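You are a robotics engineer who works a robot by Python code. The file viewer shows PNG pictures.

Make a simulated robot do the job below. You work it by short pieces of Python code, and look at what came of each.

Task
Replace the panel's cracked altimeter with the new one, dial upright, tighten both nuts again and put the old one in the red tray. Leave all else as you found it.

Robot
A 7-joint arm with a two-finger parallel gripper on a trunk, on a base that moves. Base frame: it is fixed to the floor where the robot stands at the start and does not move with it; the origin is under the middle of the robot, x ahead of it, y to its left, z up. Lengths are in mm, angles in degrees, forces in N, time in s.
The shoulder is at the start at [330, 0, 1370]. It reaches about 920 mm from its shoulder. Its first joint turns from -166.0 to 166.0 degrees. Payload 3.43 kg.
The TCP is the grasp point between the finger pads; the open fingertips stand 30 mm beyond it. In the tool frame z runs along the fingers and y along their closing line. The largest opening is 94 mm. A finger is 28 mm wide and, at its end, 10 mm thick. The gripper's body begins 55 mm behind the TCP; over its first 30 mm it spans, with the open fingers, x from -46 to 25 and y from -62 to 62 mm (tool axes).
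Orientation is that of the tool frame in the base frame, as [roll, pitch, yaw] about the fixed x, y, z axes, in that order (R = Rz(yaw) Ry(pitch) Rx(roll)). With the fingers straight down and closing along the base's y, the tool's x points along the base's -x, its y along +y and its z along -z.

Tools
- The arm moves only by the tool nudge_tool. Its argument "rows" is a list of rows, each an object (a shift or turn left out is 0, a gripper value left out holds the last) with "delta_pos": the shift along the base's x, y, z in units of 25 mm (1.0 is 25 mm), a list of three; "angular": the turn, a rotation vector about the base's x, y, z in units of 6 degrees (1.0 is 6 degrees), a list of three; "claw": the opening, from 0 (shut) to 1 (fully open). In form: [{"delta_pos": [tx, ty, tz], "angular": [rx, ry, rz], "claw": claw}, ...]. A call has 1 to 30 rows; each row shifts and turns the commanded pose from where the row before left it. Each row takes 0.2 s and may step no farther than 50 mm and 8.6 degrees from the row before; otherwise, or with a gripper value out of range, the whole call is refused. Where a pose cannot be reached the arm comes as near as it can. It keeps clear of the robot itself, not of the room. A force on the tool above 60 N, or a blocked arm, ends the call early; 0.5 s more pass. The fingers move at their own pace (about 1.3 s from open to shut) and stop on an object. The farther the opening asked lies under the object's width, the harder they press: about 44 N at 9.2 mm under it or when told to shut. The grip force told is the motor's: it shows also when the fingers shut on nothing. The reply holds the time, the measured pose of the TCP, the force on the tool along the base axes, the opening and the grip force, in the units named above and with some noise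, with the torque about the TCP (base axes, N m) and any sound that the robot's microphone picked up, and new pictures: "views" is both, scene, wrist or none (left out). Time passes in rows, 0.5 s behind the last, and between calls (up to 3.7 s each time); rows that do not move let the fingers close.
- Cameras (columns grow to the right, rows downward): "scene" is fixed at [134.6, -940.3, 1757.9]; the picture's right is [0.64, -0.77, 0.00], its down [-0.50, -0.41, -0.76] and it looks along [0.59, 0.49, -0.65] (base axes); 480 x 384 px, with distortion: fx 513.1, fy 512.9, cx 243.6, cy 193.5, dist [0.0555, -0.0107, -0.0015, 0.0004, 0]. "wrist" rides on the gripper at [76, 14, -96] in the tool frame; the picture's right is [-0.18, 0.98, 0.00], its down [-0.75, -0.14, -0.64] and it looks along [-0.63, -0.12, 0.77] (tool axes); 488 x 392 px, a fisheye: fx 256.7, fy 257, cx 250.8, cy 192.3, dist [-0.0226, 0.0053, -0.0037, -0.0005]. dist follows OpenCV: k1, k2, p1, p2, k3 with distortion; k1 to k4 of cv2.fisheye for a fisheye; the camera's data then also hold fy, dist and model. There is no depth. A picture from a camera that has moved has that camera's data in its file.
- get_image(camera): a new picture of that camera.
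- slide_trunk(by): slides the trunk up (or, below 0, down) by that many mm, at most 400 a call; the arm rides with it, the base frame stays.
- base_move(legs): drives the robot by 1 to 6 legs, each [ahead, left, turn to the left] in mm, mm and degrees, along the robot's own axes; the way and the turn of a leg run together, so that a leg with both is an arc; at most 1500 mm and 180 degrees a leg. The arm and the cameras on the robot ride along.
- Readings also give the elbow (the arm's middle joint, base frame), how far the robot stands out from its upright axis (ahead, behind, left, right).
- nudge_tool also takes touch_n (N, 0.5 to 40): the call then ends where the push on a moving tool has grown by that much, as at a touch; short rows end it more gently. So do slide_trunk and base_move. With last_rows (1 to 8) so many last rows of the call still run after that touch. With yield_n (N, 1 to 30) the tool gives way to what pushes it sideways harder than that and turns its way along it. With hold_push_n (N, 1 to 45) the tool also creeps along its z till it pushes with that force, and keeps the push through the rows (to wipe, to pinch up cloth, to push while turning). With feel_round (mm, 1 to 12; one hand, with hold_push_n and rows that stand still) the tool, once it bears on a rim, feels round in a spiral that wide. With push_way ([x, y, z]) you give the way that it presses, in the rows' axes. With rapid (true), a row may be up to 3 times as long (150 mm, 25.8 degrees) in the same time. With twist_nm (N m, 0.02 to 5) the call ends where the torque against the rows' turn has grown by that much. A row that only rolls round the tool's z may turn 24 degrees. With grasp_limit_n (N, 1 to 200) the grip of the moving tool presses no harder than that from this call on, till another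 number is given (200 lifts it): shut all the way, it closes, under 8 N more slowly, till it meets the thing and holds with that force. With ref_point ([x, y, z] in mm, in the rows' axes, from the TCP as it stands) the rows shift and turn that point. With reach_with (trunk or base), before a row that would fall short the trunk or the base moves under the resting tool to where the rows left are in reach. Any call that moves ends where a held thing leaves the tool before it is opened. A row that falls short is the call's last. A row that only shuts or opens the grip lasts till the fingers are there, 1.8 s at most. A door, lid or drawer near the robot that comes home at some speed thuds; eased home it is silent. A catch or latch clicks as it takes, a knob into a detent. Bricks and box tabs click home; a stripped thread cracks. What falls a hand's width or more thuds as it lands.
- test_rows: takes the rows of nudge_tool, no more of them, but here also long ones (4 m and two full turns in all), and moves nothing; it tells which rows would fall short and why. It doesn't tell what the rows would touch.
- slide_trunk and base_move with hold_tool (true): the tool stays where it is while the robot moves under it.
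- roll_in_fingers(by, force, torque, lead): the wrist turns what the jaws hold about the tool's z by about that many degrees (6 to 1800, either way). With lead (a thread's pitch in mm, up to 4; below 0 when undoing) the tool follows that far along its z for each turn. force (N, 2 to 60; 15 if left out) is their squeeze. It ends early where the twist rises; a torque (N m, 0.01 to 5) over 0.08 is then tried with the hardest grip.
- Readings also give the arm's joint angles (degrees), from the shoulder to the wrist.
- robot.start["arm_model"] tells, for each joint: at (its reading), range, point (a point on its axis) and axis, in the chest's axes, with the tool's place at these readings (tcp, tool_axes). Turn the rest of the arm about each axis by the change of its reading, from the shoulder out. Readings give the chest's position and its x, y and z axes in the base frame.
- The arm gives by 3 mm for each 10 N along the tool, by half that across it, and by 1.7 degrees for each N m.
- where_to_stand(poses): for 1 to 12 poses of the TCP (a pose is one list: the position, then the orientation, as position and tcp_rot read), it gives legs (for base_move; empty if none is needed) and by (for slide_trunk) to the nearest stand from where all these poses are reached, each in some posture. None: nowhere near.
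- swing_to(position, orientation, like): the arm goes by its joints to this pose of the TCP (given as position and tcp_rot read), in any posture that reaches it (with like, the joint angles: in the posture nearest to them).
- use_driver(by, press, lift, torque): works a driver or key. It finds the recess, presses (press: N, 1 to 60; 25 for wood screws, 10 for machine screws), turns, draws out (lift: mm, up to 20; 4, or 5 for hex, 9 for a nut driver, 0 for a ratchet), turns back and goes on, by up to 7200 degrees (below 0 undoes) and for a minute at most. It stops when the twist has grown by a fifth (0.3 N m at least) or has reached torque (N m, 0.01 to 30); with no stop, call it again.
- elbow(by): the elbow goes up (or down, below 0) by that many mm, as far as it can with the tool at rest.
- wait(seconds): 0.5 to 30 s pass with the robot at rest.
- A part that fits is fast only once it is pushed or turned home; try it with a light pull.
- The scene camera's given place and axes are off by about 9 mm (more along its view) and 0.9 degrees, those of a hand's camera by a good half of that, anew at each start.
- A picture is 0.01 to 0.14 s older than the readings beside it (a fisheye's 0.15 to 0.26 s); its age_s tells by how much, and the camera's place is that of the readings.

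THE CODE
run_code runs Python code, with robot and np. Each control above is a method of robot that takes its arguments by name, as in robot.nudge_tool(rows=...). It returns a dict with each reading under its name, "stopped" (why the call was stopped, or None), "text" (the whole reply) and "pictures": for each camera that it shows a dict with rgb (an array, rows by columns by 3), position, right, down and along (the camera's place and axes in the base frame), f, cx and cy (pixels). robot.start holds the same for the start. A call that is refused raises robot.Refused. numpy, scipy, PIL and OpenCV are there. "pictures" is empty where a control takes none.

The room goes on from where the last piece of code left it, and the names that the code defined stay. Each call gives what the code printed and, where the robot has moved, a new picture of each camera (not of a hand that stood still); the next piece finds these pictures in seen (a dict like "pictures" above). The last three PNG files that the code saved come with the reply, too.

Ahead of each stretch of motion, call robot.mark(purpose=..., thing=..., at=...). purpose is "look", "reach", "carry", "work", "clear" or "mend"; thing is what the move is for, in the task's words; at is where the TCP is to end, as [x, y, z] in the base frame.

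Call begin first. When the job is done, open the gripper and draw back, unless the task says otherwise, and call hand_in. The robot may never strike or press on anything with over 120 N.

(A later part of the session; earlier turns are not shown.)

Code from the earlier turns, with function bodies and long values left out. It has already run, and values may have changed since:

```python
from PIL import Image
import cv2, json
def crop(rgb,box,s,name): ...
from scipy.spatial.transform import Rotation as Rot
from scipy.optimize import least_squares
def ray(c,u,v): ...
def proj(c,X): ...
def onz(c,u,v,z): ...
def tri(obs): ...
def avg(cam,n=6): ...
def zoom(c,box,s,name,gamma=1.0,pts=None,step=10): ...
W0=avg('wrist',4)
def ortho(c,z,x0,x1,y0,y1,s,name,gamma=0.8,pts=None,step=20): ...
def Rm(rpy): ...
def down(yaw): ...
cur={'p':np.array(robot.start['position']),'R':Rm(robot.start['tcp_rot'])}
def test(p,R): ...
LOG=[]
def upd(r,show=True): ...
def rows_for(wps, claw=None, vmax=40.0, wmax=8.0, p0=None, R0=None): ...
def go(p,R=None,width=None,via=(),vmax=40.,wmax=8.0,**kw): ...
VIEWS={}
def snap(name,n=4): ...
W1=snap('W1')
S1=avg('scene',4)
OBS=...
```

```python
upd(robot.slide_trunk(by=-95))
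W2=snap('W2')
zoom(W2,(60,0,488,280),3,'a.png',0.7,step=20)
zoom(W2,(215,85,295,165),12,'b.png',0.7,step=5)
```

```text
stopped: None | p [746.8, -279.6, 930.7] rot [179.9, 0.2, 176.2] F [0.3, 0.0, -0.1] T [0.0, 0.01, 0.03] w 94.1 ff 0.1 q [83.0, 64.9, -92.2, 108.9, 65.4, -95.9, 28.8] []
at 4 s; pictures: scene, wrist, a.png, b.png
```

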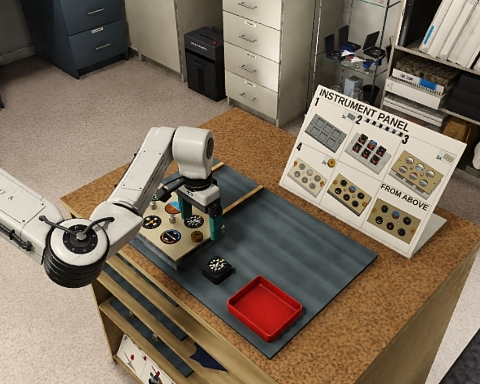

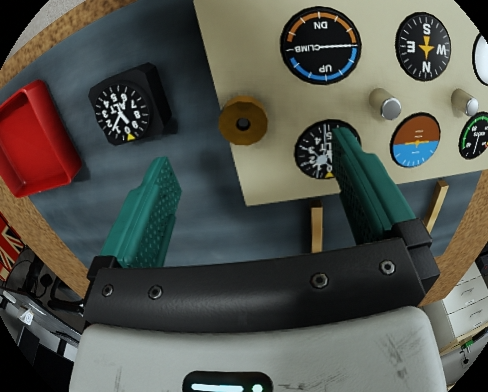

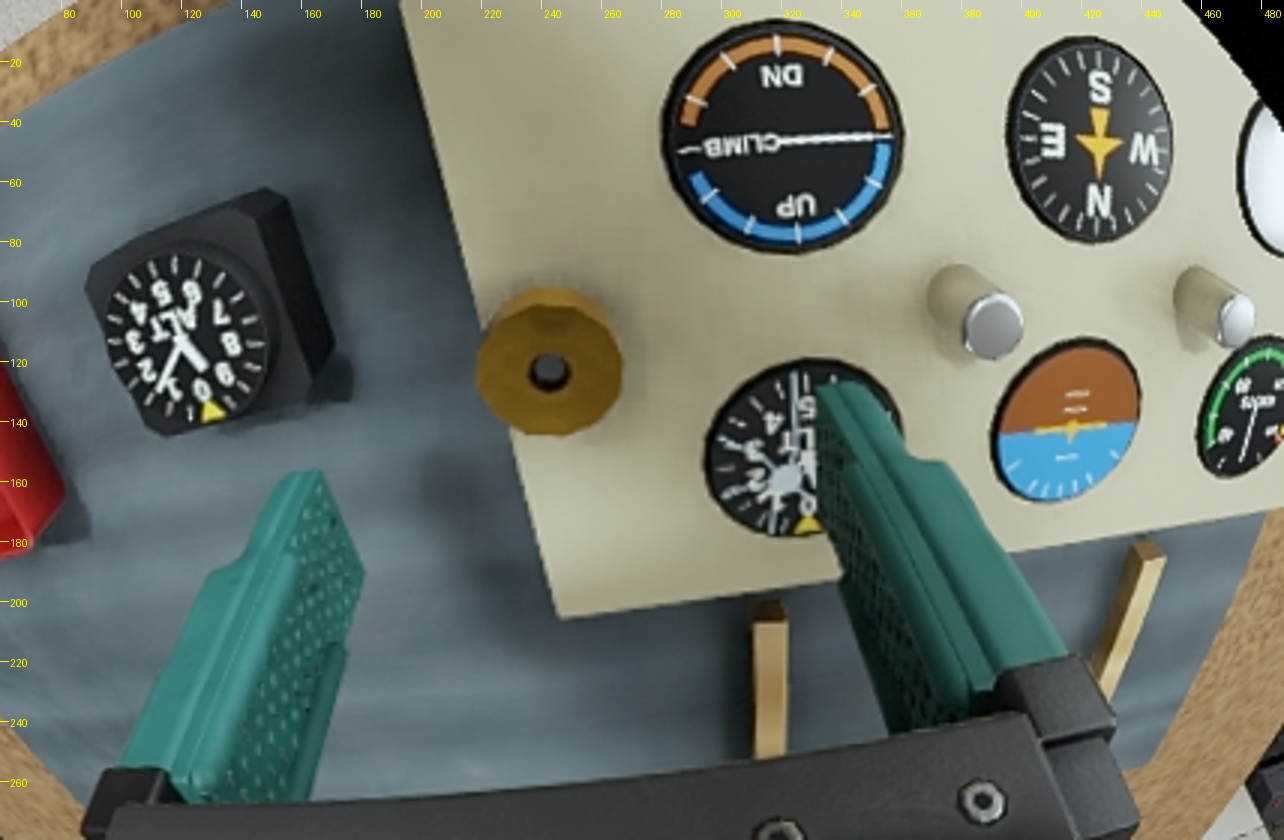

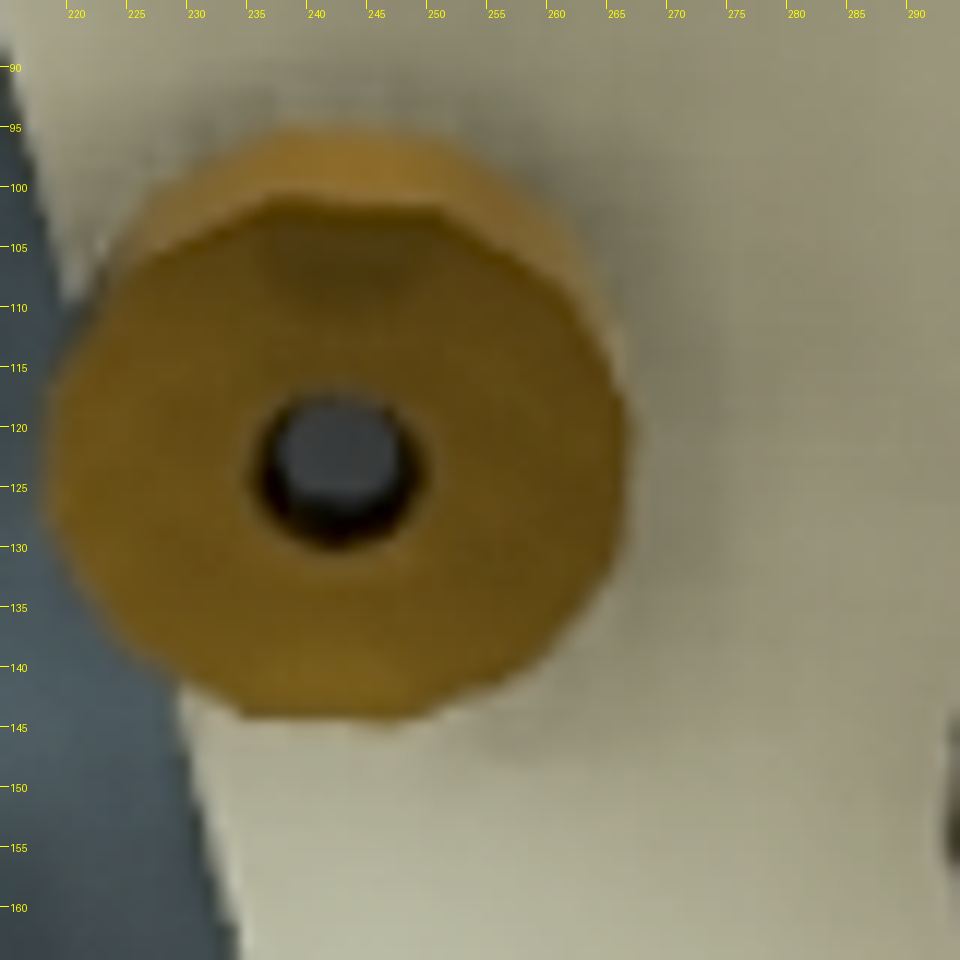

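```python
zoom(W2,(80,50,260,230),6,'a.png',0.7)
zoom(W2,(300,20,488,220),6,'b.png',0.7)
im=Image.new('RGB',(1440,960))
zoom(W1,(130,145,190,225),12,'t1.png',0.7,step=5); zoom(W1,(320,118,380,198),12,'t2.png',0.7,step=5)
im.paste(Image.open('t1.png'),(0,0)); im.paste(Image.open('t2.png'),(720,0)); 
import os; os.remove('t1.png'); os.remove('t2.png')
im.save('c.png')
for k in ['W0','W1','W2']:
    c=VIEWS[k]; Ri=c['R'].inv()
    print(Ri.apply(c['position']-c['tcp']),[list(np.round(Ri.apply(c[a]),4)) for a in ['right','down','along']])
```

```text
[ 77.2  12.7 -94.6] [[np.float64(-0.1837), np.float64(0.983), np.float64(-0.0002)], [np.float64(-0.7532), np.float64(-0.1408), np.float64(-0.6426)], [np.float64(-0.6316), np.float64(-0.1179), np.float64(0.7662)]]
[ 76.63  11.89 -94.29] [[np.float64(-0.1868), np.float64(0.9824), np.float64(-0.002)], [np.float64(-0.7525), np.float64(-0.1445), np.float64(-0.6426)], [np.float64(-0.6316), np.float64(-0.1186), np.float64(0.7663)]]
[ 75.54  15.27 -94.04] [[np.float64(-0.1825), np.float64(0.9832), np.float64(0.0018)], [np.float64(-0.7555), np.float64(-0.1391), np.float64(-0.6402)], [np.float64(-0.6293), np.float64(-0.1182), np.float64(0.7682)]]
at 4 s; pictures: a.png, b.png, c.png
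```

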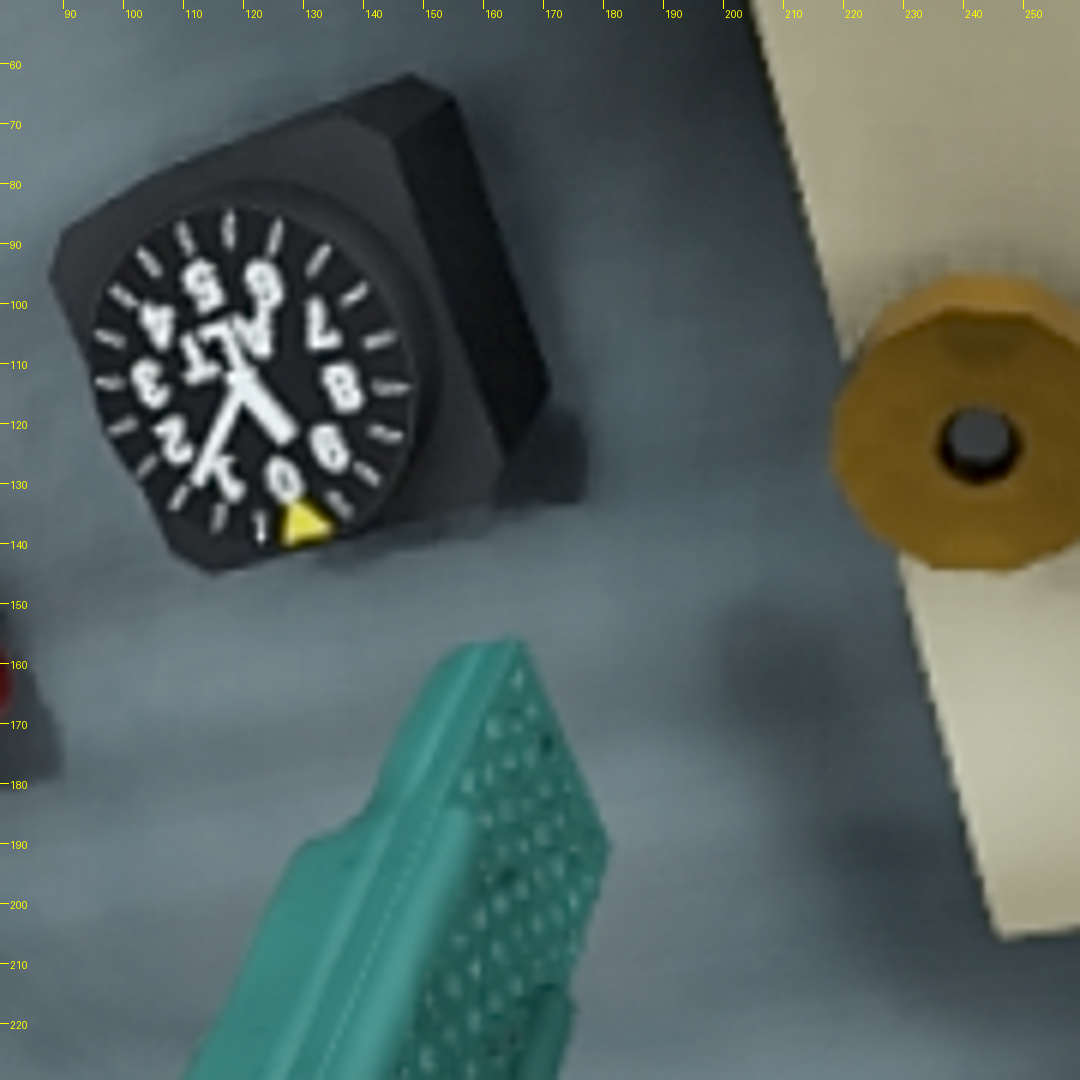

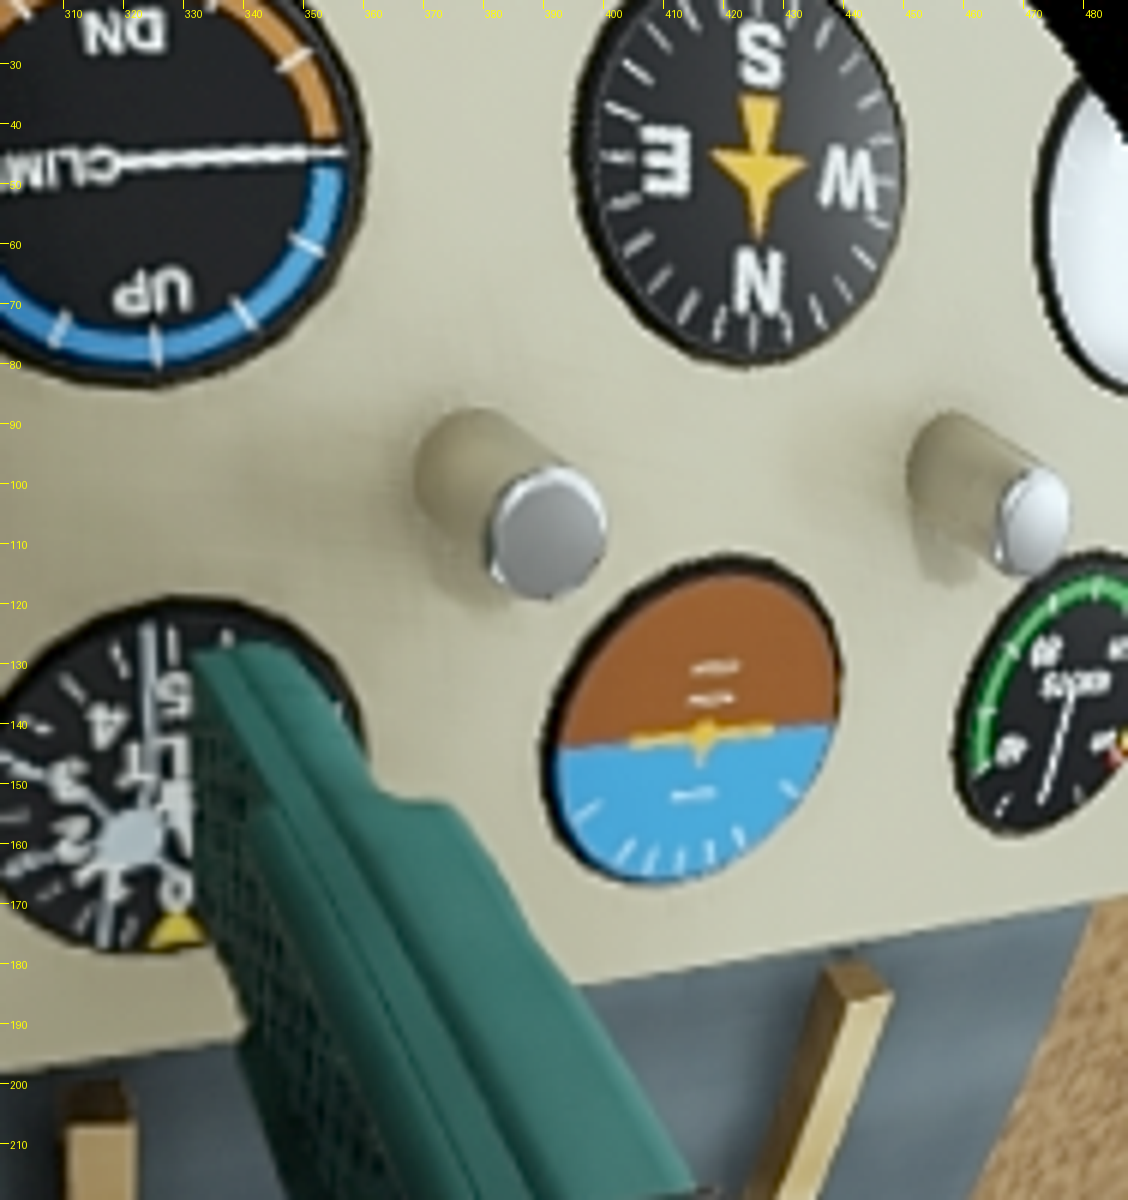

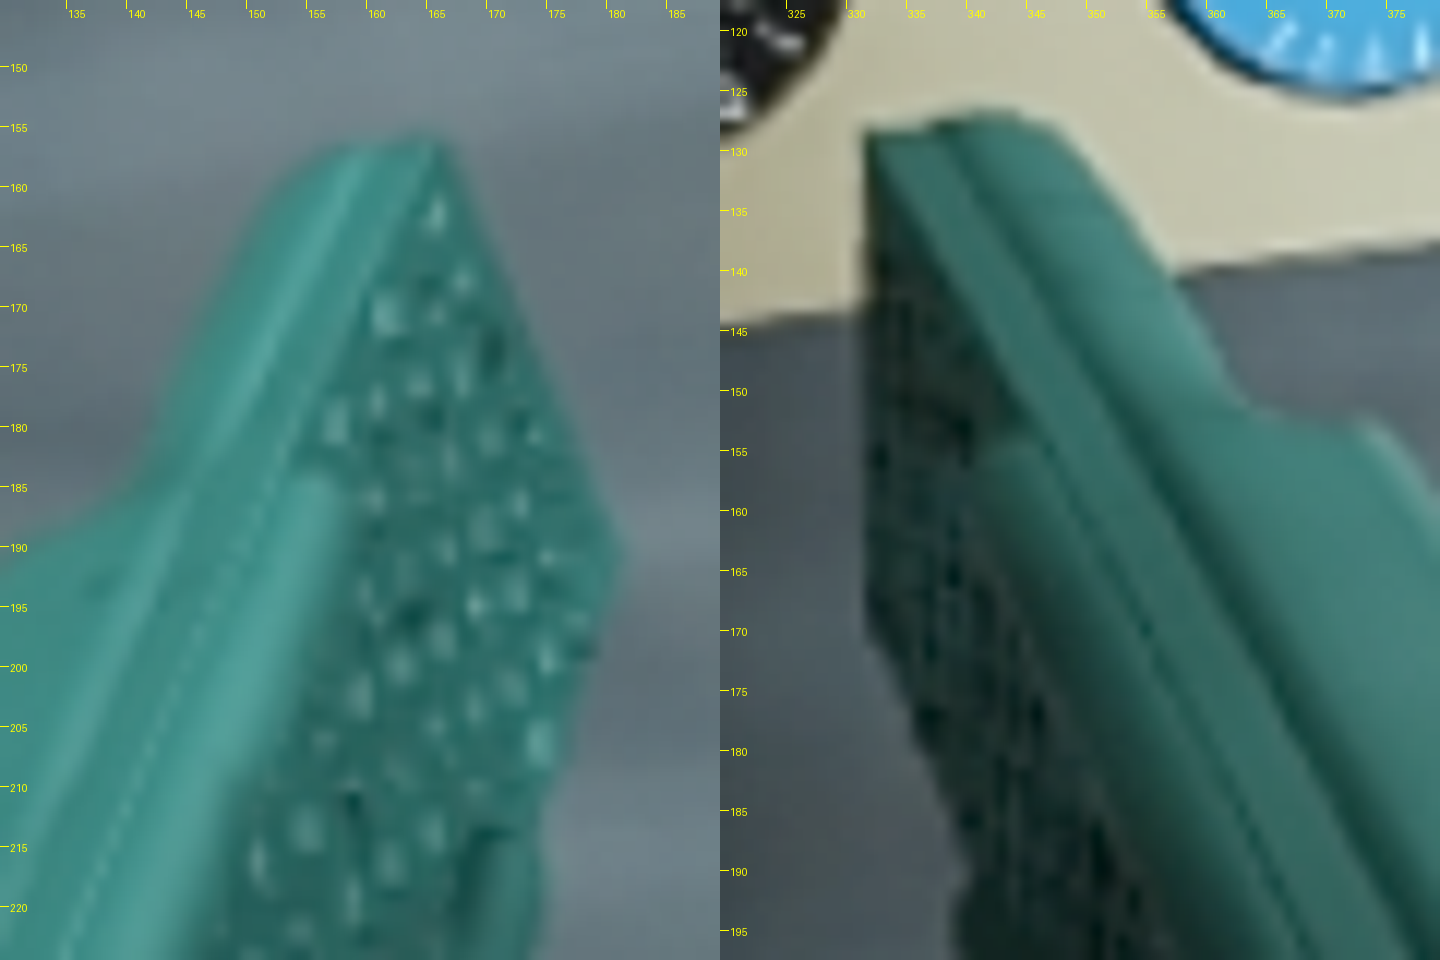

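```python
for i in range(5):
    r=robot.get_image(camera='wrist'); c=r['pictures']['wrist']; print(list(r.keys()),c['position'],np.array(c['right'])*100,np.array(c['along'])*100)
print(W2['position'],seen['wrist']['position'])
print(cur['r']['text'])
```

```text
['stopped', 'text', 'taken', 'pictures'] [ 672.1 -259.5 1024.5] [24.73 96.89  0.06] [ 62.28 -15.85 -76.62]
['stopped', 'text', 'taken', 'pictures'] [ 672.1 -259.5 1024.5] [24.73 96.89  0.06] [ 62.28 -15.85 -76.62]
['stopped', 'text', 'taken', 'pictures'] [ 672.1 -259.5 1024.5] [24.73 96.89  0.06] [ 62.28 -15.85 -76.62]
['stopped', 'text', 'taken', 'pictures'] [ 672.1 -259.5 1024.5] [24.73 96.89  0.06] [ 62.28 -15.85 -76.62]
['stopped', 'text', 'taken', 'pictures'] [ 672.1 -259.5 1024.5] [24.73 96.89  0.06] [ 62.28 -15.85 -76.62]
[ 672.1 -259.5 1024.5] [ 672.1 -259.5 1024.5]
clock: 3.7
position: [746.8, -279.6, 930.7]
tcp_rot: [179.9, 0.2, 176.2]
ft_force: [0.3, 0.0, -0.1]
ft_torque: [0.0, 0.01, 0.03]
gripper_width: 94.1
finger_force: 0.1
joint angles: [83.0, 64.9, -92.2, 108.9, 65.4, -95.9, 28.8]
elbow: [407.3, -328.4, 1117.6]
trunk travel left (down, up): [-470.0, 140.0]
robot x, y, heading: [3.9, -0.0, -0.1]
stands out: [795.0, 450.0, 290.0, 409.0]
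chest position: [330.6, -0.4, 1274.2]
chest axes: [[1.0, 0.0, -0.0002], [0.0, 1.0, 0.0001], [0.0002, -0.0001, 1.0]]
at 4 s; pictures: none, as the robot has not moved
```

```python
def camM(c):
    M=np.stack([c['right'],c['down'],c['along']],1); U,s,Vt=np.linalg.svd(M); return U@Vt
Mct=down(0).inv().as_matrix()@camM(W0)   # nominal camera axes in tool
pct=np.array([76.4,13.7,-95.5])
def toolpose(c):
    R=camM(c)@Mct.T; return np.array(c['position'])-R@pct, Rot.from_matrix(R)
def mkcam(c,p,M):
    d=dict(c); d['position']=p; d['right'],d['down'],d['along']=M[:,0],M[:,1],M[:,2]; return d
CT=mkcam(W0,pct,Mct)
FT={'-+':(166.3,155.3),'--':(181.7,190.3),'++':(331.3,128.2),'+-':(331.5,170.5)}
for k,v in FT.items(): print(k,onz(CT,*v,30))
for n,uv in {'nutR':(242.6,123.7),'cFR':(246.2,206.2),'compass':(425.8,47.3),'newyel':(130.2,136.8),'newalt':(120.2,114),'postL':(472.0,106.3),'postR':(390.9,108.6),'horizon':(416.8,142.2),'oldyel':(328.7,174.6)}.items(): OBS[n]['W2']=uv
OBS['railRn']={'W1':(305,161),'W2':(316.3,206.8),'S1':(218.9,214.2)}
OBS['railLn']={'W1':(410.6,148.2),'W2':(444.3,185.6)}
CAL=np.zeros(12)
def fix(c,cal=None):
    cal=CAL if cal is None else cal
    if c['model']=='fisheye':
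        p,R=toolpose(c); R=R.as_matrix()
        return mkcam(c,p+R@(pct+cal[:3]),R@Rot.from_rotvec(cal[3:6],degrees=True).as_matrix()@Mct)
    return mkcam(c,np.array(c['position'])+cal[6:9],Rot.from_rotvec(cal[9:12],degrees=True).as_matrix()@camM(c))
def toolcam(c,cal=None):
    cal=CAL if cal is None else cal
    return mkcam(c,pct+cal[:3],Rot.from_rotvec(cal[3:6],degrees=True).as_matrix()@Mct)
def bundle(usef=True,show=True):
    names=[n for n in OBS if n!='cNL' and len(OBS[n])>1]
    X0=np.array([tri([(VIEWS[k],*OBS[n][k]) for k in OBS[n]])[0] for n in names])
    def res(x,pr=False):
        cal=x[:12]; f=x[12:15]; X=x[15:].reshape(-1,3); cams={k:fix(VIEWS[k],cal) for k in set(k for n in names for k in OBS[n])}
        r=[cal[:3]/3,cal[3:6]/0.35,cal[6:9]/7,cal[9:12]/0.6,(f-[13,47,30])/[1.5,1.0,0.7]]
        for n,P in zip(names,X):
            e=[proj(cams[k],P)[0]-OBS[n][k] for k in OBS[n]]; r+= [a/0.35 for a in e]
            if pr: print(n,P,np.round([np.linalg.norm(a) for a in e],2))
        if usef:
            ct=toolcam(W0,cal)
            for k,uv in FT.items():
                e=proj(ct,[f[0]*(1 if k[1]=='+' else -1),f[1]*(1 if k[0]=='+' else -1),f[2]])[0]-uv; r.append(e/0.6)
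                if pr: print(k,e)
        return np.concatenate(r)
    s=least_squares(res,np.concatenate([np.zeros(12),[13,47,30],X0.ravel()]),loss='soft_l1',f_scale=2)
    sd=np.sqrt(np.diag(np.linalg.inv(s.jac.T@s.jac)))
    print('cal',s.x[:15],'\nsd',sd[:18]); res(s.x,show)
    return s.x[:12],dict(zip(names,s.x[15:].reshape(-1,3)))
bundle(False)
CAL,PT=bundle(True)
```

```text
-+ [ 10.32 -49.68  30.  ]
-- [-17.13 -49.49  30.  ]
++ [10.26 46.75 30.  ]
+- [-18.97  46.61  30.  ]
cal [ -2.94  -1.6    2.83  -0.39   2.13   0.53 -20.84 -44.1   15.79   1.34
   0.71  -0.19  13.    47.    30.  ] 
sd [3.44 3.14 3.42 0.18 0.15 0.12 7.14 6.63 8.79 0.34 0.36 0.21 1.5  1.
 0.7  3.49 3.33 3.82]
nutR [ 737.99 -281.77  862.17] [0.76 2.51 0.59 2.66]
nutL [763.84   2.03 860.28] [2.27 0.63]
cNR [ 652.7  -288.5   844.01] [0.41 0.42 0.44]
cFR [ 820.6  -303.39  847.03] [1.98 0.69 0.83]
cFL [851.06  12.66 839.71] [2.3  0.4  0.22]
compass [ 706.06 -138.89  853.79] [3.34 3.74 1.3  2.02]
turn [718.08 -55.77 847.33] [1.53 0.98 0.58]
newyel [ 729.8  -374.24  841.6 ] [1.7  2.17 0.08 5.13]
newalt [ 708.59 -373.21  841.33] [1.51 1.8  0.26 5.61]
postL [752.1  -99.18 866.33] [3.   2.   0.62 4.38]
postR [ 745.42 -180.54  867.9 ] [2.35 0.57 1.02]
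horizon [ 790.62 -141.53  845.83] [1.82 0.41 1.15]
oldyel [ 805.45 -227.1   846.4 ] [0.68 0.78 0.44]
railRn [ 866.98 -237.8   816.02] [0.61 0.48 0.22]
railLn [878.74 -68.55 819.03] [1.13 0.81]
cal [ -3.08   1.11   1.38  -0.21   2.03   0.38 -20.23 -38.76  18.43   1.1
   0.6   -0.07  13.51  46.7   30.07] 
sd [1.23 0.52 1.98 0.17 0.16 0.12 6.6  6.13 9.08 0.34 0.36 0.2  0.39 0.73
 0.69 1.4  0.84 2.53]
nutR [ 738.67 -279.26  863.76] [0.89 2.35 0.55 2.96]
nutL [764.01   4.6  860.5 ] [1.97 0.61]
cNR [ 653.37 -286.54  845.65] [0.73 0.69 0.46]
cFR [ 821.43 -300.92  848.74] [1.81 0.74 0.83]
cFL [851.38  15.41 839.98] [2.01 0.39 0.22]
compass [ 706.2  -136.88  854.83] [3.01 3.98 1.3  2.07]
turn [718.32 -53.45 847.74] [1.22 0.91 0.54]
newyel [ 730.57 -371.94  843.8 ] [1.9  2.33 0.1  5.  ]
newalt [ 709.36 -371.03  843.47] [1.77 1.97 0.26 5.41]
postL [752.35 -96.91 867.06] [2.65 2.1  0.62 4.68]
postR [ 745.41 -178.6   869.89] [2.65 0.58 1.03]
horizon [ 791.01 -139.1   846.87] [2.03 0.41 1.25]
oldyel [ 805.84 -224.79  848.12] [0.82 0.77 0.41]
railRn [ 867.67 -235.37  817.6 ] [0.45 0.4  0.23]
railLn [879.   -65.98 820.  ] [1.28 0.89]
-+ [0.22 0.67]
-- [0.09 1.98]
++ [-0.55 -0.58]
+- [ 0.44 -1.56]
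at 4 s; pictures: none, as the robot has not moved
```

```python
for k in ['W0','W1','W2']: print(k,VIEWS[k]['position'],VIEWS[k]['f'],VIEWS[k]['fy'],VIEWS[k]['cx'],VIEWS[k]['cy'],VIEWS[k]['dist']*100,VIEWS[k]['age_s'],toolpose(VIEWS[k])[0],toolpose(VIEWS[k])[1].as_euler('xyz',degrees=True))
for n,o in OBS.items():
    for a,b in [('W0','W1'),('W0','W2'),('W1','W2')]:
        if a in o and b in o: print(n,a,b,tri([(VIEWS[k],*o[k]) for k in (a,b)]))
Wx=snap('Wx')
print(np.abs(Wx['rgb'].astype(int)-W2['rgb']).mean(), Wx['position'])
print(proj(W2,onz(W2,120,114,850)))
```

```text
W0 [ 443.9 -349.1 1120.3] 256.7 257.0 250.8 192.3 [-2.26  0.53 -0.37 -0.05] 0.218 [ 520.3 -362.8 1024.8] [180.   0. 180.]
W1 [ 672.7 -260.9 1119.6] 256.7 257.0 250.8 192.3 [-2.26  0.53 -0.37 -0.05] 0.214 [ 747.83 -279.86 1023.99] [179.99  -0.08 176.02]
W2 [ 672.1 -259.5 1024.5] 256.7 257.0 250.8 192.3 [-2.26  0.53 -0.37 -0.05] 0.231 [ 747.46 -278.11  929.01] [179.98   0.01 176.27]
nutR W0 W1 (array([ 744.55, -279.  ,  874.16]), [1.0, 1.0])
nutR W0 W2 (array([ 734.28, -280.43,  882.1 ]), [0.0, 0.0])
nutR W1 W2 (array([ 754.39, -284.73,  838.44]), [2.3, 2.3])
nutL W0 W1 (array([764.58,  -4.15, 872.55]), [0.8, 0.8])
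cNR W0 W1 (array([ 660.18, -287.65,  853.17]), [1.5, 1.5])
cFR W1 W2 (array([ 836.82, -304.35,  842.22]), [1.7, 1.7])
cFL W0 W1 (array([848.64,   4.27, 857.22]), [0.5, 0.5])
compass W0 W1 (array([ 715.25, -140.08,  859.32]), [0.9, 0.9])
compass W0 W2 (array([ 704.13, -147.39,  870.21]), [0.3, 0.3])
compass W1 W2 (array([ 710.28, -142.15,  863.02]), [4.6, 4.6])
turn W0 W1 (array([721.03, -59.78, 858.89]), [1.3, 1.3])
newyel W0 W1 (array([ 739.31, -371.61,  851.15]), [1.1, 1.1])
newyel W0 W2 (array([ 728.73, -369.9 ,  859.96]), [0.0, 0.0])
newyel W1 W2 (array([ 735.22, -373.26,  853.07]), [4.3, 4.3])
newalt W0 W1 (array([ 717.77, -370.34,  851.2 ]), [1.1, 1.1])
newalt W0 W2 (array([ 708.46, -368.82,  859.67]), [0.1, 0.1])
newalt W1 W2 (array([ 712.87, -369.08,  858.48]), [4.1, 4.1])
postL W0 W1 (array([ 757.45, -101.6 ,  875.37]), [0.8, 0.8])
postL W0 W2 (array([ 744.37, -110.61,  886.32]), [0.7, 0.7])
postL W1 W2 (array([ 751.77, -104.53,  880.6 ]), [4.2, 4.2])
postR W1 W2 (array([ 753.72, -176.37,  863.73]), [3.2, 3.2])
horizon W1 W2 (array([ 795.8 , -140.65,  851.25]), [3.2, 3.2])
oldyel W1 W2 (array([ 821.4 , -223.56,  837.58]), [0.8, 0.8])
railRn W1 W2 (array([ 882.8 , -235.22,  814.24]), [0.1, 0.1])
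railLn W1 W2 (array([885.01, -65.97, 825.92]), [3.0, 3.0])
4.911294538307126 [ 672.1 -259.5 1024.5]
[[120.01 114.  ]]
at 4 s; pictures: none, as the robot has not moved
```

```python
def gray(c): return cv2.cvtColor(c['rgb'],cv2.COLOR_RGB2GRAY)
def track(a,b,pts,win=21):
    p=np.array(pts,np.float32).reshape(-1,1,2)
    q,st,e=cv2.calcOpticalFlowPyrLK(gray(a),gray(b),p,None,winSize=(win,win),maxLevel=2)
    return q.reshape(-1,2)
ns=[n for n in OBS if 'W2' in OBS[n]]; pts=np.array([OBS[n]['W2'] for n in ns])
print(track(W2,Wx,pts)-pts)
print(track(W2,seen['wrist'],pts)-pts)
for i in range(4):
    c=robot.get_image(camera='wrist')['pictures']['wrist']; print(c['age_s'],(track(W2,c,pts)-pts).mean(0),c['rgb'].mean())
```

```text
[[ 0.02 -0.03]
 [-0.06  0.14]
 [-0.01  0.02]
 [ 0.01  0.01]
 [ 0.    0.01]
 [-0.09  0.06]
 [-0.14  0.06]
 [-0.02 -0.04]
 [ 0.03 -0.03]
 [-0.01 -0.01]
 [-0.03  0.06]]
[[-0.    0.  ]
 [ 0.01 -0.02]
 [ 0.   -0.  ]
 [-0.    0.  ]
 [-0.   -0.  ]
 [ 0.02 -0.01]
 [ 0.02 -0.01]
 [-0.    0.01]
 [-0.01  0.  ]
 [ 0.01  0.  ]
 [ 0.01 -0.01]]
0.231 [ 0.01 -0.01] 79.06815267090442
0.231 [-0.04  0.03] 88.86623696609792
0.231 [-0.08  0.06] 94.65054679658749
0.231 [ 0.01 -0.01] 78.82051898628303
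at 4 s; pictures: none, as the robot has not moved
```

```python
upd(robot.wait(seconds=0.5))
W3=snap('W3'); print(W3['position'],toolpose(W3)[0],toolpose(W3)[1].as_euler('xyz',degrees=True))
q=track(W2,W3,pts); print(q-pts)
for n,a in zip(ns,q): OBS[n]['W3']=tuple(float(x) for x in a); OBS[n].pop('W2')
for n,o in OBS.items():
    if 'W0' in o and 'W3' in o: print(n,tri([(VIEWS[k],*o[k]) for k in ('W0','W3')]))
```

```text
stopped: None | p [746.8, -279.6, 930.2] rot [179.9, 0.2, 176.2] F [-0.6, 0.2, 0.5] T [0.01, -0.03, -0.02] w 94.1 ff 0.0 q [83.0, 64.8, -92.2, 108.9, 65.3, -95.9, 28.8] [('mean force', [0.12, -0.23, -0.22])]
[ 672.  -259.6 1024. ] [ 747.33 -278.2   928.48] [179.97  -0.01 176.27]
[[ 0.29 -0.37]
 [ 0.11 -0.12]
 [-0.05 -0.04]
 [ 0.24 -0.28]
 [ 0.28 -0.26]
 [-0.12 -0.07]
 [-0.   -0.1 ]
 [-0.13 -0.18]
 [ 0.04 -0.19]
 [ 0.14 -0.18]
 [-0.05 -0.07]]
nutR (array([ 733.69, -280.36,  882.43]), [0.3, 0.3])
compass (array([ 703.8 , -147.81,  870.43]), [0.2, 0.2])
newyel (array([ 728.49, -369.7 ,  859.85]), [0.3, 0.3])
newalt (array([ 708.29, -368.62,  859.52]), [0.2, 0.2])
postL (array([ 743.96, -111.1 ,  886.42]), [0.5, 0.5])
at 4 s; pictures: scene, wrist
```

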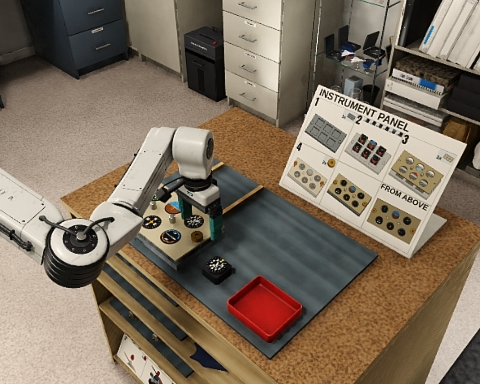

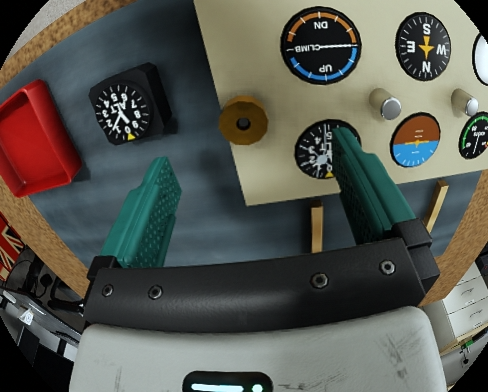

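```python
SIG={'W1':(10,0.5)}
DV={}
def adj(c,d):
    return mkcam(c,np.array(c['position'])+d[:3],Rot.from_rotvec(d[3:6],degrees=True).as_matrix()@camM(c))
SAMEZ=[['cNR','cFR','cFL'],['nutR','nutL'],['postL','postR'],['compass','turn','horizon','oldyel'],['railRn','railLn'],['newyel','newalt']]
KNOWN={}
def bundle(usef=True,show=True):
    names=[n for n in OBS if n!='cNL' and len(OBS[n])>1]
    vs=sorted(set(k for n in names for k in OBS[n])); ws=[k for k in vs if k[0]!='S']
    X0=np.array([tri([(VIEWS[k],*OBS[n][k]) for k in OBS[n]])[0] for n in names]); o=15+6*len(ws)
    def res(x,pr=False):
        cal=x[:12]; f=x[12:15]; D=x[15:o].reshape(-1,6); X=x[o:].reshape(-1,3); cams={k:fix(VIEWS[k],cal) for k in vs}
        r=[cal[:3]/3,cal[3:6]/0.35,cal[6:9]/7,cal[9:12]/0.6,(f-[14,47,30])/[1.0,1.0,0.7]]
        for k,d in zip(ws,D):
            cams[k]=adj(cams[k],d); s=SIG.get(k,(0.8,0.12)); r+=[d[:3]/s[0],d[3:]/s[1]]
        XX=dict(zip(names,X))
        for g in SAMEZ:
            z=np.array([XX[n][2] for n in g if n in XX]); r.append((z-z.mean())/0.3)
        for n,(v,s) in KNOWN.items(): r.append((XX[n]-v)/s)
        for n,P in zip(names,X):
            e=[proj(cams[k],P)[0]-OBS[n][k] for k in OBS[n]]; r+= [a/0.35 for a in e]
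            if pr: print(n,P,np.round([np.linalg.norm(a) for a in e],2))
        if usef:
            ct=toolcam(W0,cal)
            for k,uv in FT.items():
                e=proj(ct,[f[0]*(1 if k[1]=='+' else -1),f[1]*(1 if k[0]=='+' else -1),f[2]])[0]-uv; r.append(e/0.6)
                if pr: print(k,e)
        if pr:
            for k,d in zip(ws,D): print(k,d); DV[k]=d
        return np.concatenate(r)
    s=least_squares(res,np.concatenate([np.zeros(12),[14,47,30],np.zeros(6*len(ws)),X0.ravel()]),loss='soft_l1',f_scale=2)
    sd=np.sqrt(np.diag(np.linalg.inv(s.jac.T@s.jac)))
    print('cal',s.x[:15],'\nsd',sd[:15],sd[o:o+3]); res(s.x,show)
    return s.x[:12],dict(zip(names,s.x[o:].reshape(-1,3)))
CAL,PT=bundle(True)
```

```text
cal [ 1.68  1.69  2.37  0.29  0.23 -0.13 -3.06 -3.95  1.47  0.35  0.28  0.3
 13.87 47.14 29.89] 
sd [1.27 0.66 1.94 0.21 0.22 0.18 5.2  4.71 5.66 0.25 0.27 0.22 0.31 0.71
 0.69] [1.62 0.83 2.35]
nutR [ 730.97 -279.05  879.26] [0.16 0.33 0.12 0.13]
nutL [747.75 -16.83 879.18] [0.18 0.11]
cNR [ 649.12 -287.73  861.46] [0.68 0.38 0.1 ]
cFR [ 812.11 -298.8   861.71] [0.1  0.48 0.2 ]
cFL [830.04  -5.95 861.68] [0.4  0.34 0.13]
compass [ 701.49 -145.57  865.4 ] [0.36 0.2  0.1  0.26]
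turn [706.77 -69.43 865.3 ] [0.38 0.16 0.49]
newyel [ 725.7  -368.41  857.61] [0.13 0.25 0.14 0.18]
newalt [ 705.37 -367.37  857.53] [0.08 0.29 0.22 0.17]
postL [ 741.28 -109.67  882.74] [0.5  0.09 0.31 0.16]
postR [ 736.91 -185.52  882.8 ] [0.22 0.59 0.15]
horizon [ 777.34 -150.53  865.28] [0.23 0.37 0.1 ]
oldyel [ 792.88 -227.98  865.32] [0.14 0.09 0.11]
railRn [ 855.33 -236.91  833.77] [0.38 0.23 0.19]
railLn [865.59 -75.96 833.75] [0.06 0.06]
-+ [-0.   -0.37]
-- [0.06 0.84]
++ [-0.11  0.28]
+- [ 0.07 -0.77]
W0 [ 0.4   0.11  0.29  0.02 -0.03  0.04]
W1 [-9.91 -0.33 -1.1  -0.05 -0.17  0.02]
W3 [-0.29 -0.06 -0.31 -0.03  0.06 -0.06]
at 4 s; pictures: none, as the robot has not moved
```

```python
def V(k): return adj(fix(VIEWS[k]),DV.get(k,np.zeros(6)))
def circ(c,r,z,n=24): 
    a=np.linspace(0,2*np.pi,n,endpoint=False); return np.stack([c[0]+r*np.cos(a),c[1]+r*np.sin(a),np.full(n,z)],1)
ortho(V('W3'),879.3,705,757,-305,-253,16,'a.png',step=5,pts=circ(PT['nutR'],14,0))
zoom(V('W0'),(312,205,356,249),20,'b.png',0.7,pts=np.vstack([proj(V('W0'),circ(PT['nutR'],14,z)) for z in (879.3,867.3,861.6)]),step=5)
ortho(V('W1'),861.6,620,860,-420,20,3,'c.png',step=20)
```

```text
at 4 s; pictures: a.png, b.png, c.png
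```

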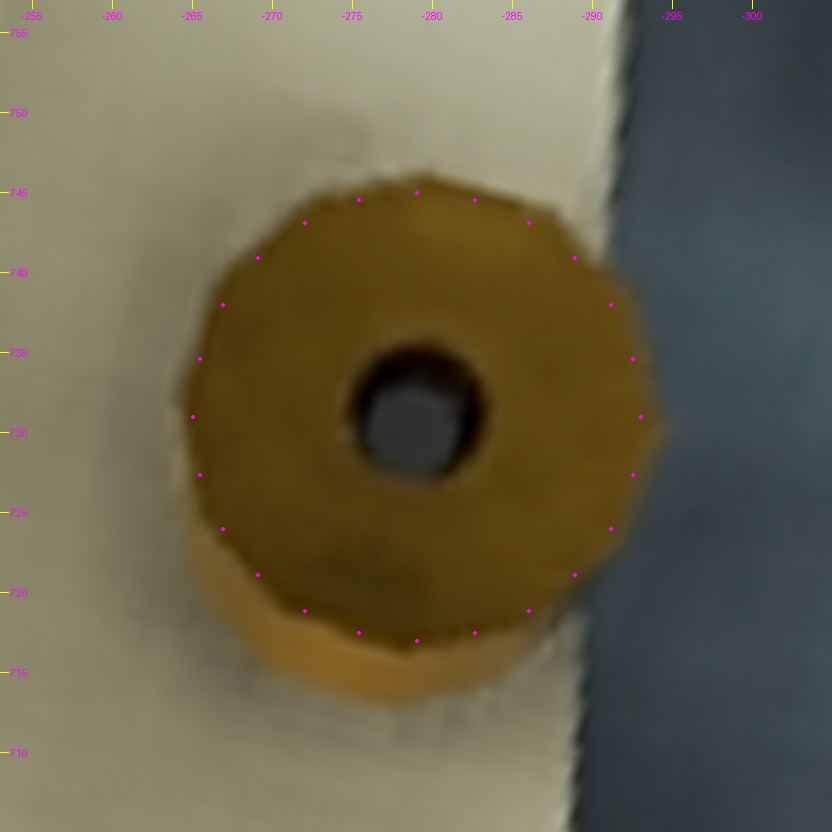

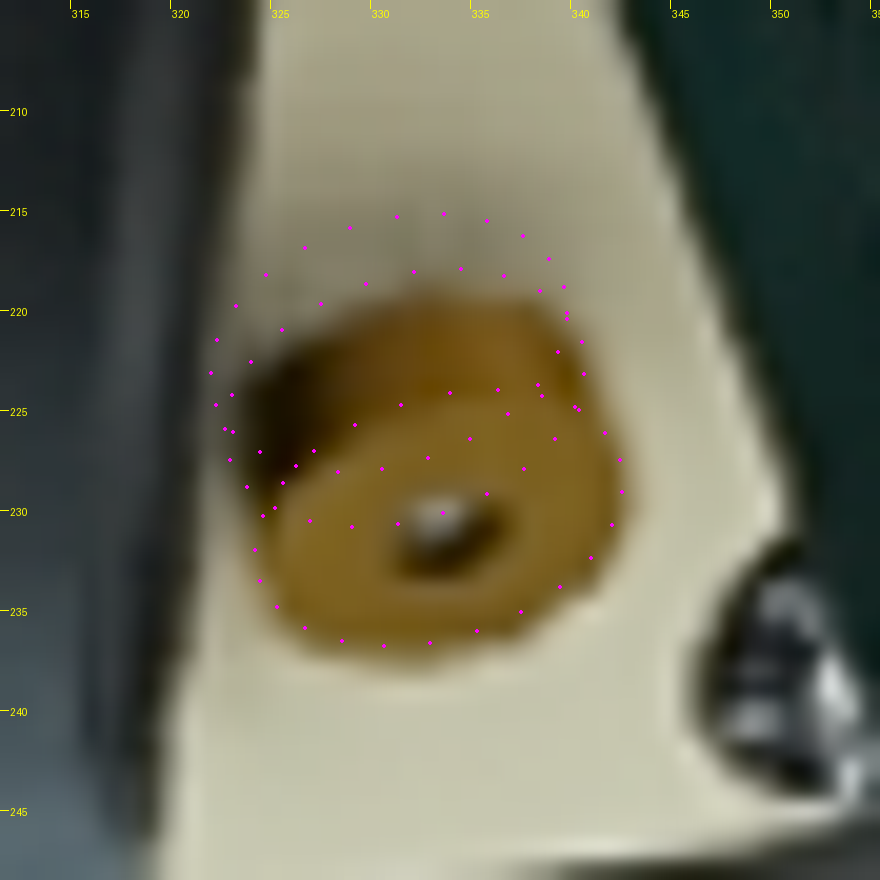

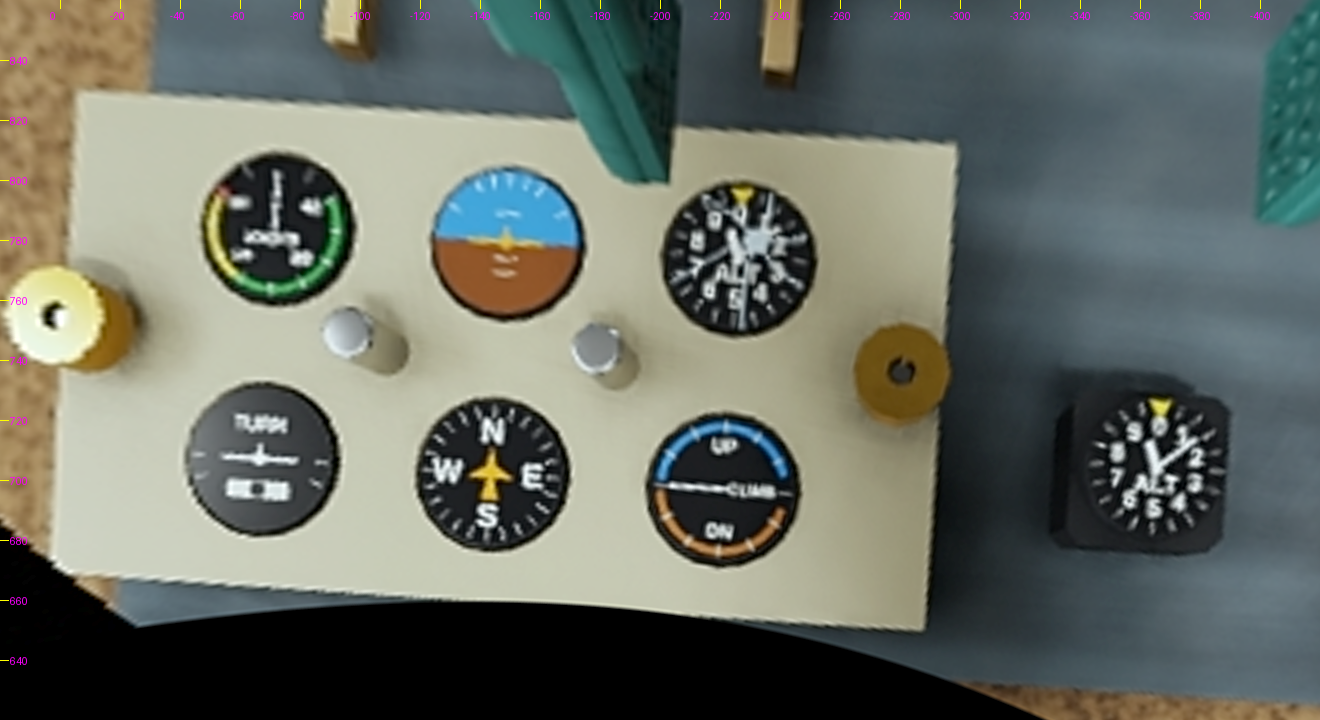

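```python
def go(p,R=None,width=None,via=(),vmax=40.,wmax=8.0,settle=0,**kw):
    rows=rows_for(list(via)+[(p,R)],None if width is None else min(1,width/94.),vmax,wmax)+[{'delta_pos':[0,0,0]}]*settle
    return upd(robot.nudge_tool(rows=rows,**kw))
robot.mark(purpose='reach',thing='right nut',at=[731,-279,897])
go([731,-279.5,898],down(-18.5),width=42,vmax=9,settle=2)
W4=snap('W4'); print(toolpose(W4)[0],toolpose(W4)[1].as_euler('xyz',degrees=True))
ortho(V('W4'),879.3,700,762,-310,-248,14,'a.png',step=5,pts=np.vstack([circ(toolpose(W4)[0],15,0),toolpose(W4)[0]]))
zoom(W4,(190,110,310,210),9,'b.png',0.7,step=5)
```

```text
stopped: None | p [733.3, -276.4, 898.4] rot [-179.9, -0.1, 161.4] F [0.5, 0.1, 3.3] T [0.06, -0.02, 0.0] w 41.7 ff 0.0 q [85.8, 59.8, -94.0, 109.2, 60.1, -96.2, 41.4] [('mean force', [0.28, -0.07, 2.27]), ("joints allow a turn about the tool's z of", [140.0, -220.0])]
[ 731.22 -278.8   897.81] [-179.84   -0.02  161.4 ]
at 6 s; pictures: scene, wrist, a.png, b.png
```

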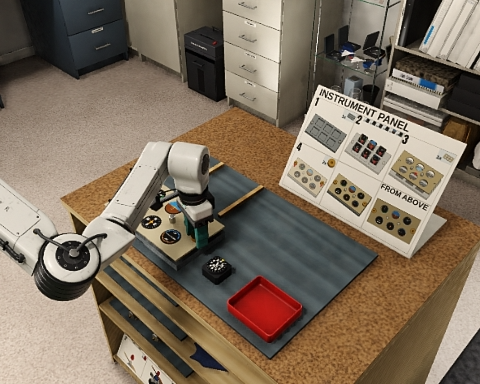

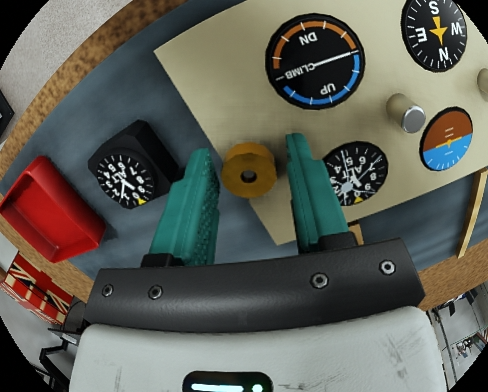

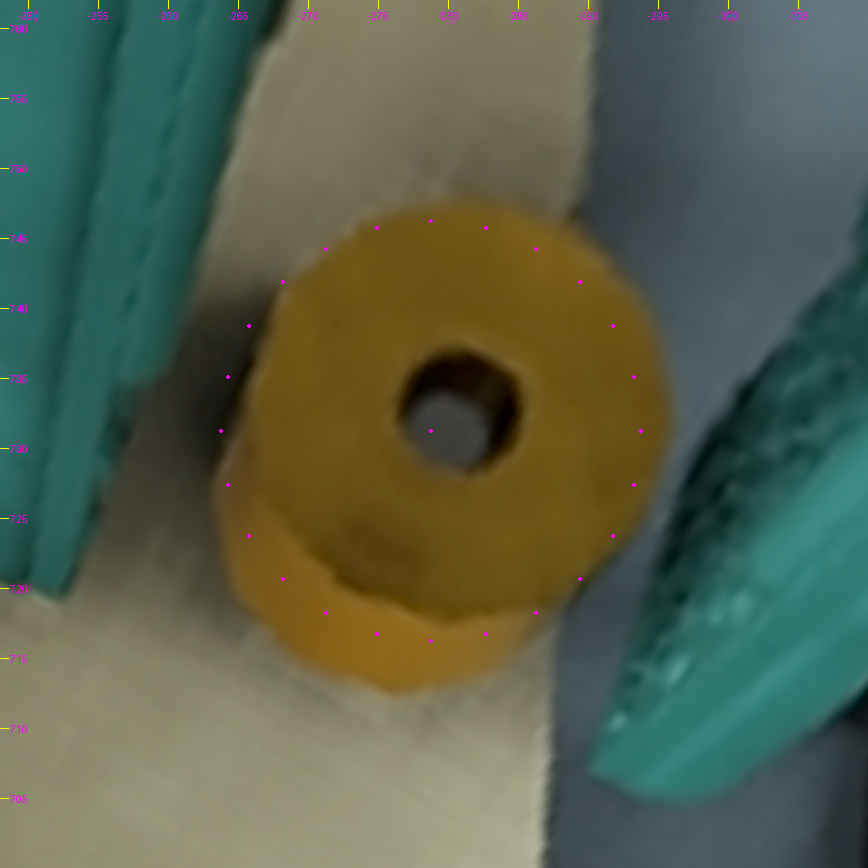

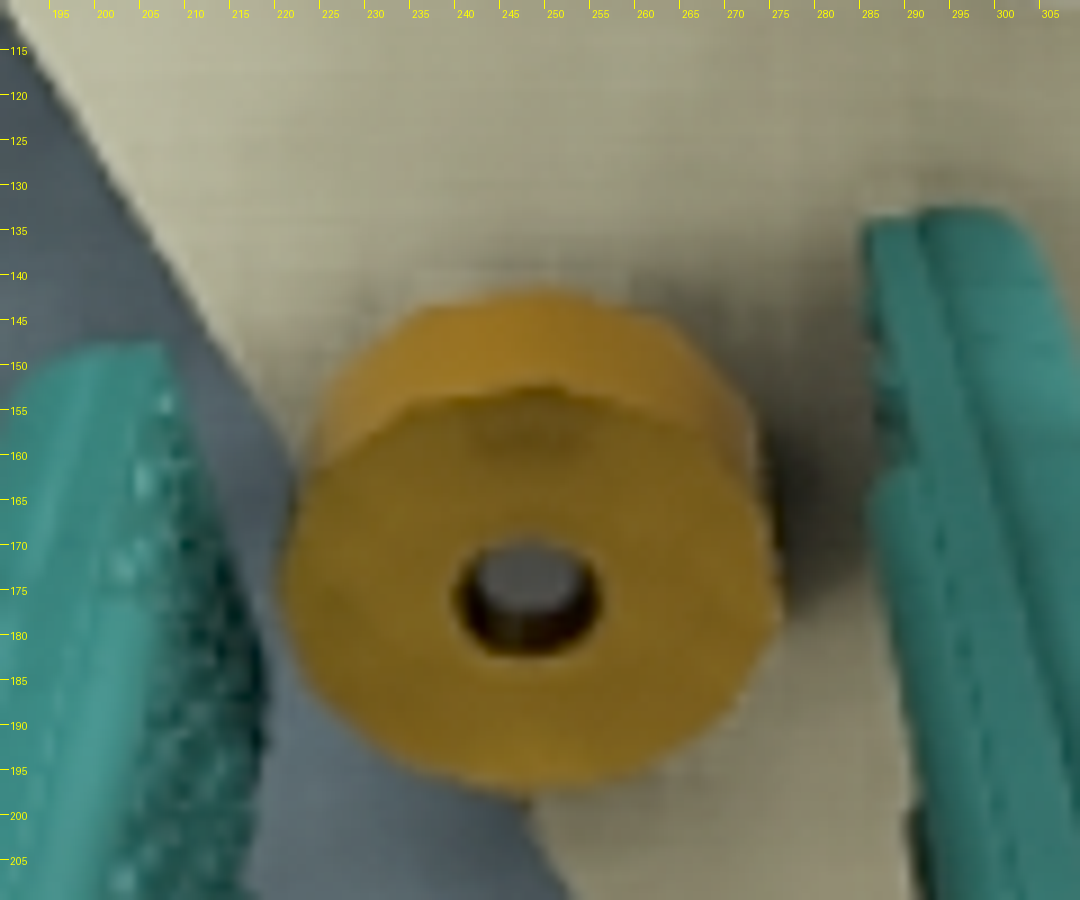

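```python
def warpmatch(src,dst,X,half=9,search=8,s=3):
    # find point X (on a level patch) of view src in view dst
    def patch(c,h):
        g=np.arange(-h*s,h*s+1)/s; A,B=np.meshgrid(g,g,indexing='ij')
        uv=proj(c,np.stack([X[0]+A.ravel(),X[1]+B.ravel(),np.full(A.size,X[2])],1)).reshape(*A.shape,2).astype(np.float32)
        ok=(uv[...,0].min()>0 and uv[...,1].min()>0 and uv[...,0].max()<c['rgb'].shape[1] and uv[...,1].max()<c['rgb'].shape[0])
        return cv2.remap(c['rgb'],uv[...,0],uv[...,1],cv2.INTER_CUBIC),ok
    a,_=patch(src,half); b,_=patch(dst,half+search)
    m=cv2.matchTemplate(b,a,cv2.TM_CCOEFF_NORMED); i,j=np.unravel_index(np.argmax(m),m.shape)
    if not(0<i<m.shape[0]-1 and 0<j<m.shape[1]-1): return None,0
    di=.5*(m[i-1,j]-m[i+1,j])/(m[i-1,j]-2*m[i,j]+m[i+1,j]); dj=.5*(m[i,j-1]-m[i,j+1])/(m[i,j-1]-2*m[i,j]+m[i,j+1])
    Y=np.array(X)+[(i+di)/s-search,(j+dj)/s-search,0]
    return proj(dst,Y)[0],m[i,j]
def addview(k,names,thr=0.8):
    for n in names:
        srcs=[s for s in OBS[n] if s[0]=='W' and s!=k]
        s=min(srcs,key=lambda s:np.linalg.norm(VIEWS[s]['position']-VIEWS[k]['position']))
        X=onz(V(s),*OBS[n][s],PT[n][2]); uv,sc=warpmatch(V(s),V(k),X,half=6 if n[:4] in('post','newy','oldy') else 9)
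        print(n,s,uv,round(float(sc),2))
        if sc>thr: OBS[n][k]=tuple(uv)
addview('W4',['cNR','cFR','compass','newyel','newalt','postR','horizon','oldyel'])
OBS['nutR']['W4']=(248.1,175.9)
SIG={k:(1.3,0.15) for k in ['W0','W3','W4']}; SIG['W1']=(10,0.5)
CAL,PT=bundle()
ct=toolcam(W0)
for uv in [(207.6,147.3),(285.3,133.7),(219.5,186)]:
    o,d=ray(ct,*uv); print(onz(ct,*uv,30), o+d*(13.9-o[0])/d[0])
```

```text
cNR W1 [152.53  49.98] 0.97
cFR W3 [276.88 245.18] 0.92
compass W3 [438.34  30.5 ] 0.98
newyel W3 [140.84 200.97] 0.95
newalt W3 [123.74 181.88] 0.98
postR W3 [413.75 119.2 ] 0.95
horizon W3 [448.6  141.76] 0.99
oldyel W3 [357.59 199.48] 0.9
cal [ 2.08  1.97  2.14  0.35  0.15 -0.07 -1.42 -2.54  0.21  0.33  0.26  0.33
 13.92 47.28 29.89] 
sd [1.25 0.68 1.91 0.22 0.21 0.19 5.22 4.96 5.7  0.25 0.26 0.22 0.31 0.7
 0.69] [1.59 0.99 2.31]
nutR [ 730.78 -279.47  880.47] [0.17 0.32 0.13 0.02 0.14]
nutL [747.34 -18.19 880.39] [0.16 0.09]
cNR [ 649.27 -288.54  863.52] [1.26 0.36 0.2  0.27]
cFR [ 811.22 -299.14  863.74] [0.08 0.38 0.09 0.13]
cFL [828.79  -8.06 863.71] [0.34 0.31 0.13]
compass [ 701.34 -146.43  866.56] [0.36 0.16 0.08 0.24 0.02]
turn [706.54 -70.54 866.46] [0.37 0.15 0.47]
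newyel [ 725.44 -368.73  858.75] [0.24 0.38 0.2  0.09 0.25]
newalt [ 705.24 -367.67  858.68] [0.12 0.27 0.2  0.12 0.08]
postL [ 741.02 -110.59  883.77] [0.45 0.08 0.33 0.15]
postR [ 736.65 -186.16  883.82] [0.15 0.63 0.13 0.06]
horizon [ 776.98 -151.33  866.44] [0.2  0.36 0.11 0.05]
oldyel [ 792.52 -228.52  866.45] [0.2  0.11 0.04 0.1 ]
railRn [ 854.66 -237.56  835.33] [0.42 0.23 0.22]
railLn [864.74 -77.3  835.31] [0.12 0.11]
-+ [-0.01 -0.33]
-- [0.11 0.83]
++ [-0.12  0.27]
+- [ 0.08 -0.78]
W0 [ 0.85 -0.11  0.46  0.04 -0.02  0.06]
W1 [-9.56 -1.16 -0.74 -0.01 -0.09  0.1 ]
W3 [-0.23 -0.54  0.17 -0.05  0.05 -0.04]
W4 [-0.39  0.78 -0.64 -0.01 -0.   -0.08]
[ 13.57 -21.66  30.  ] [ 13.9  -21.47  29.37]
[14.19 21.78 30.  ] [13.9  21.81 30.56]
[-14.4  -22.03  30.  ] [ 13.9  -10.54  -7.59]
at 6 s; pictures: none, as the robot has not moved
```

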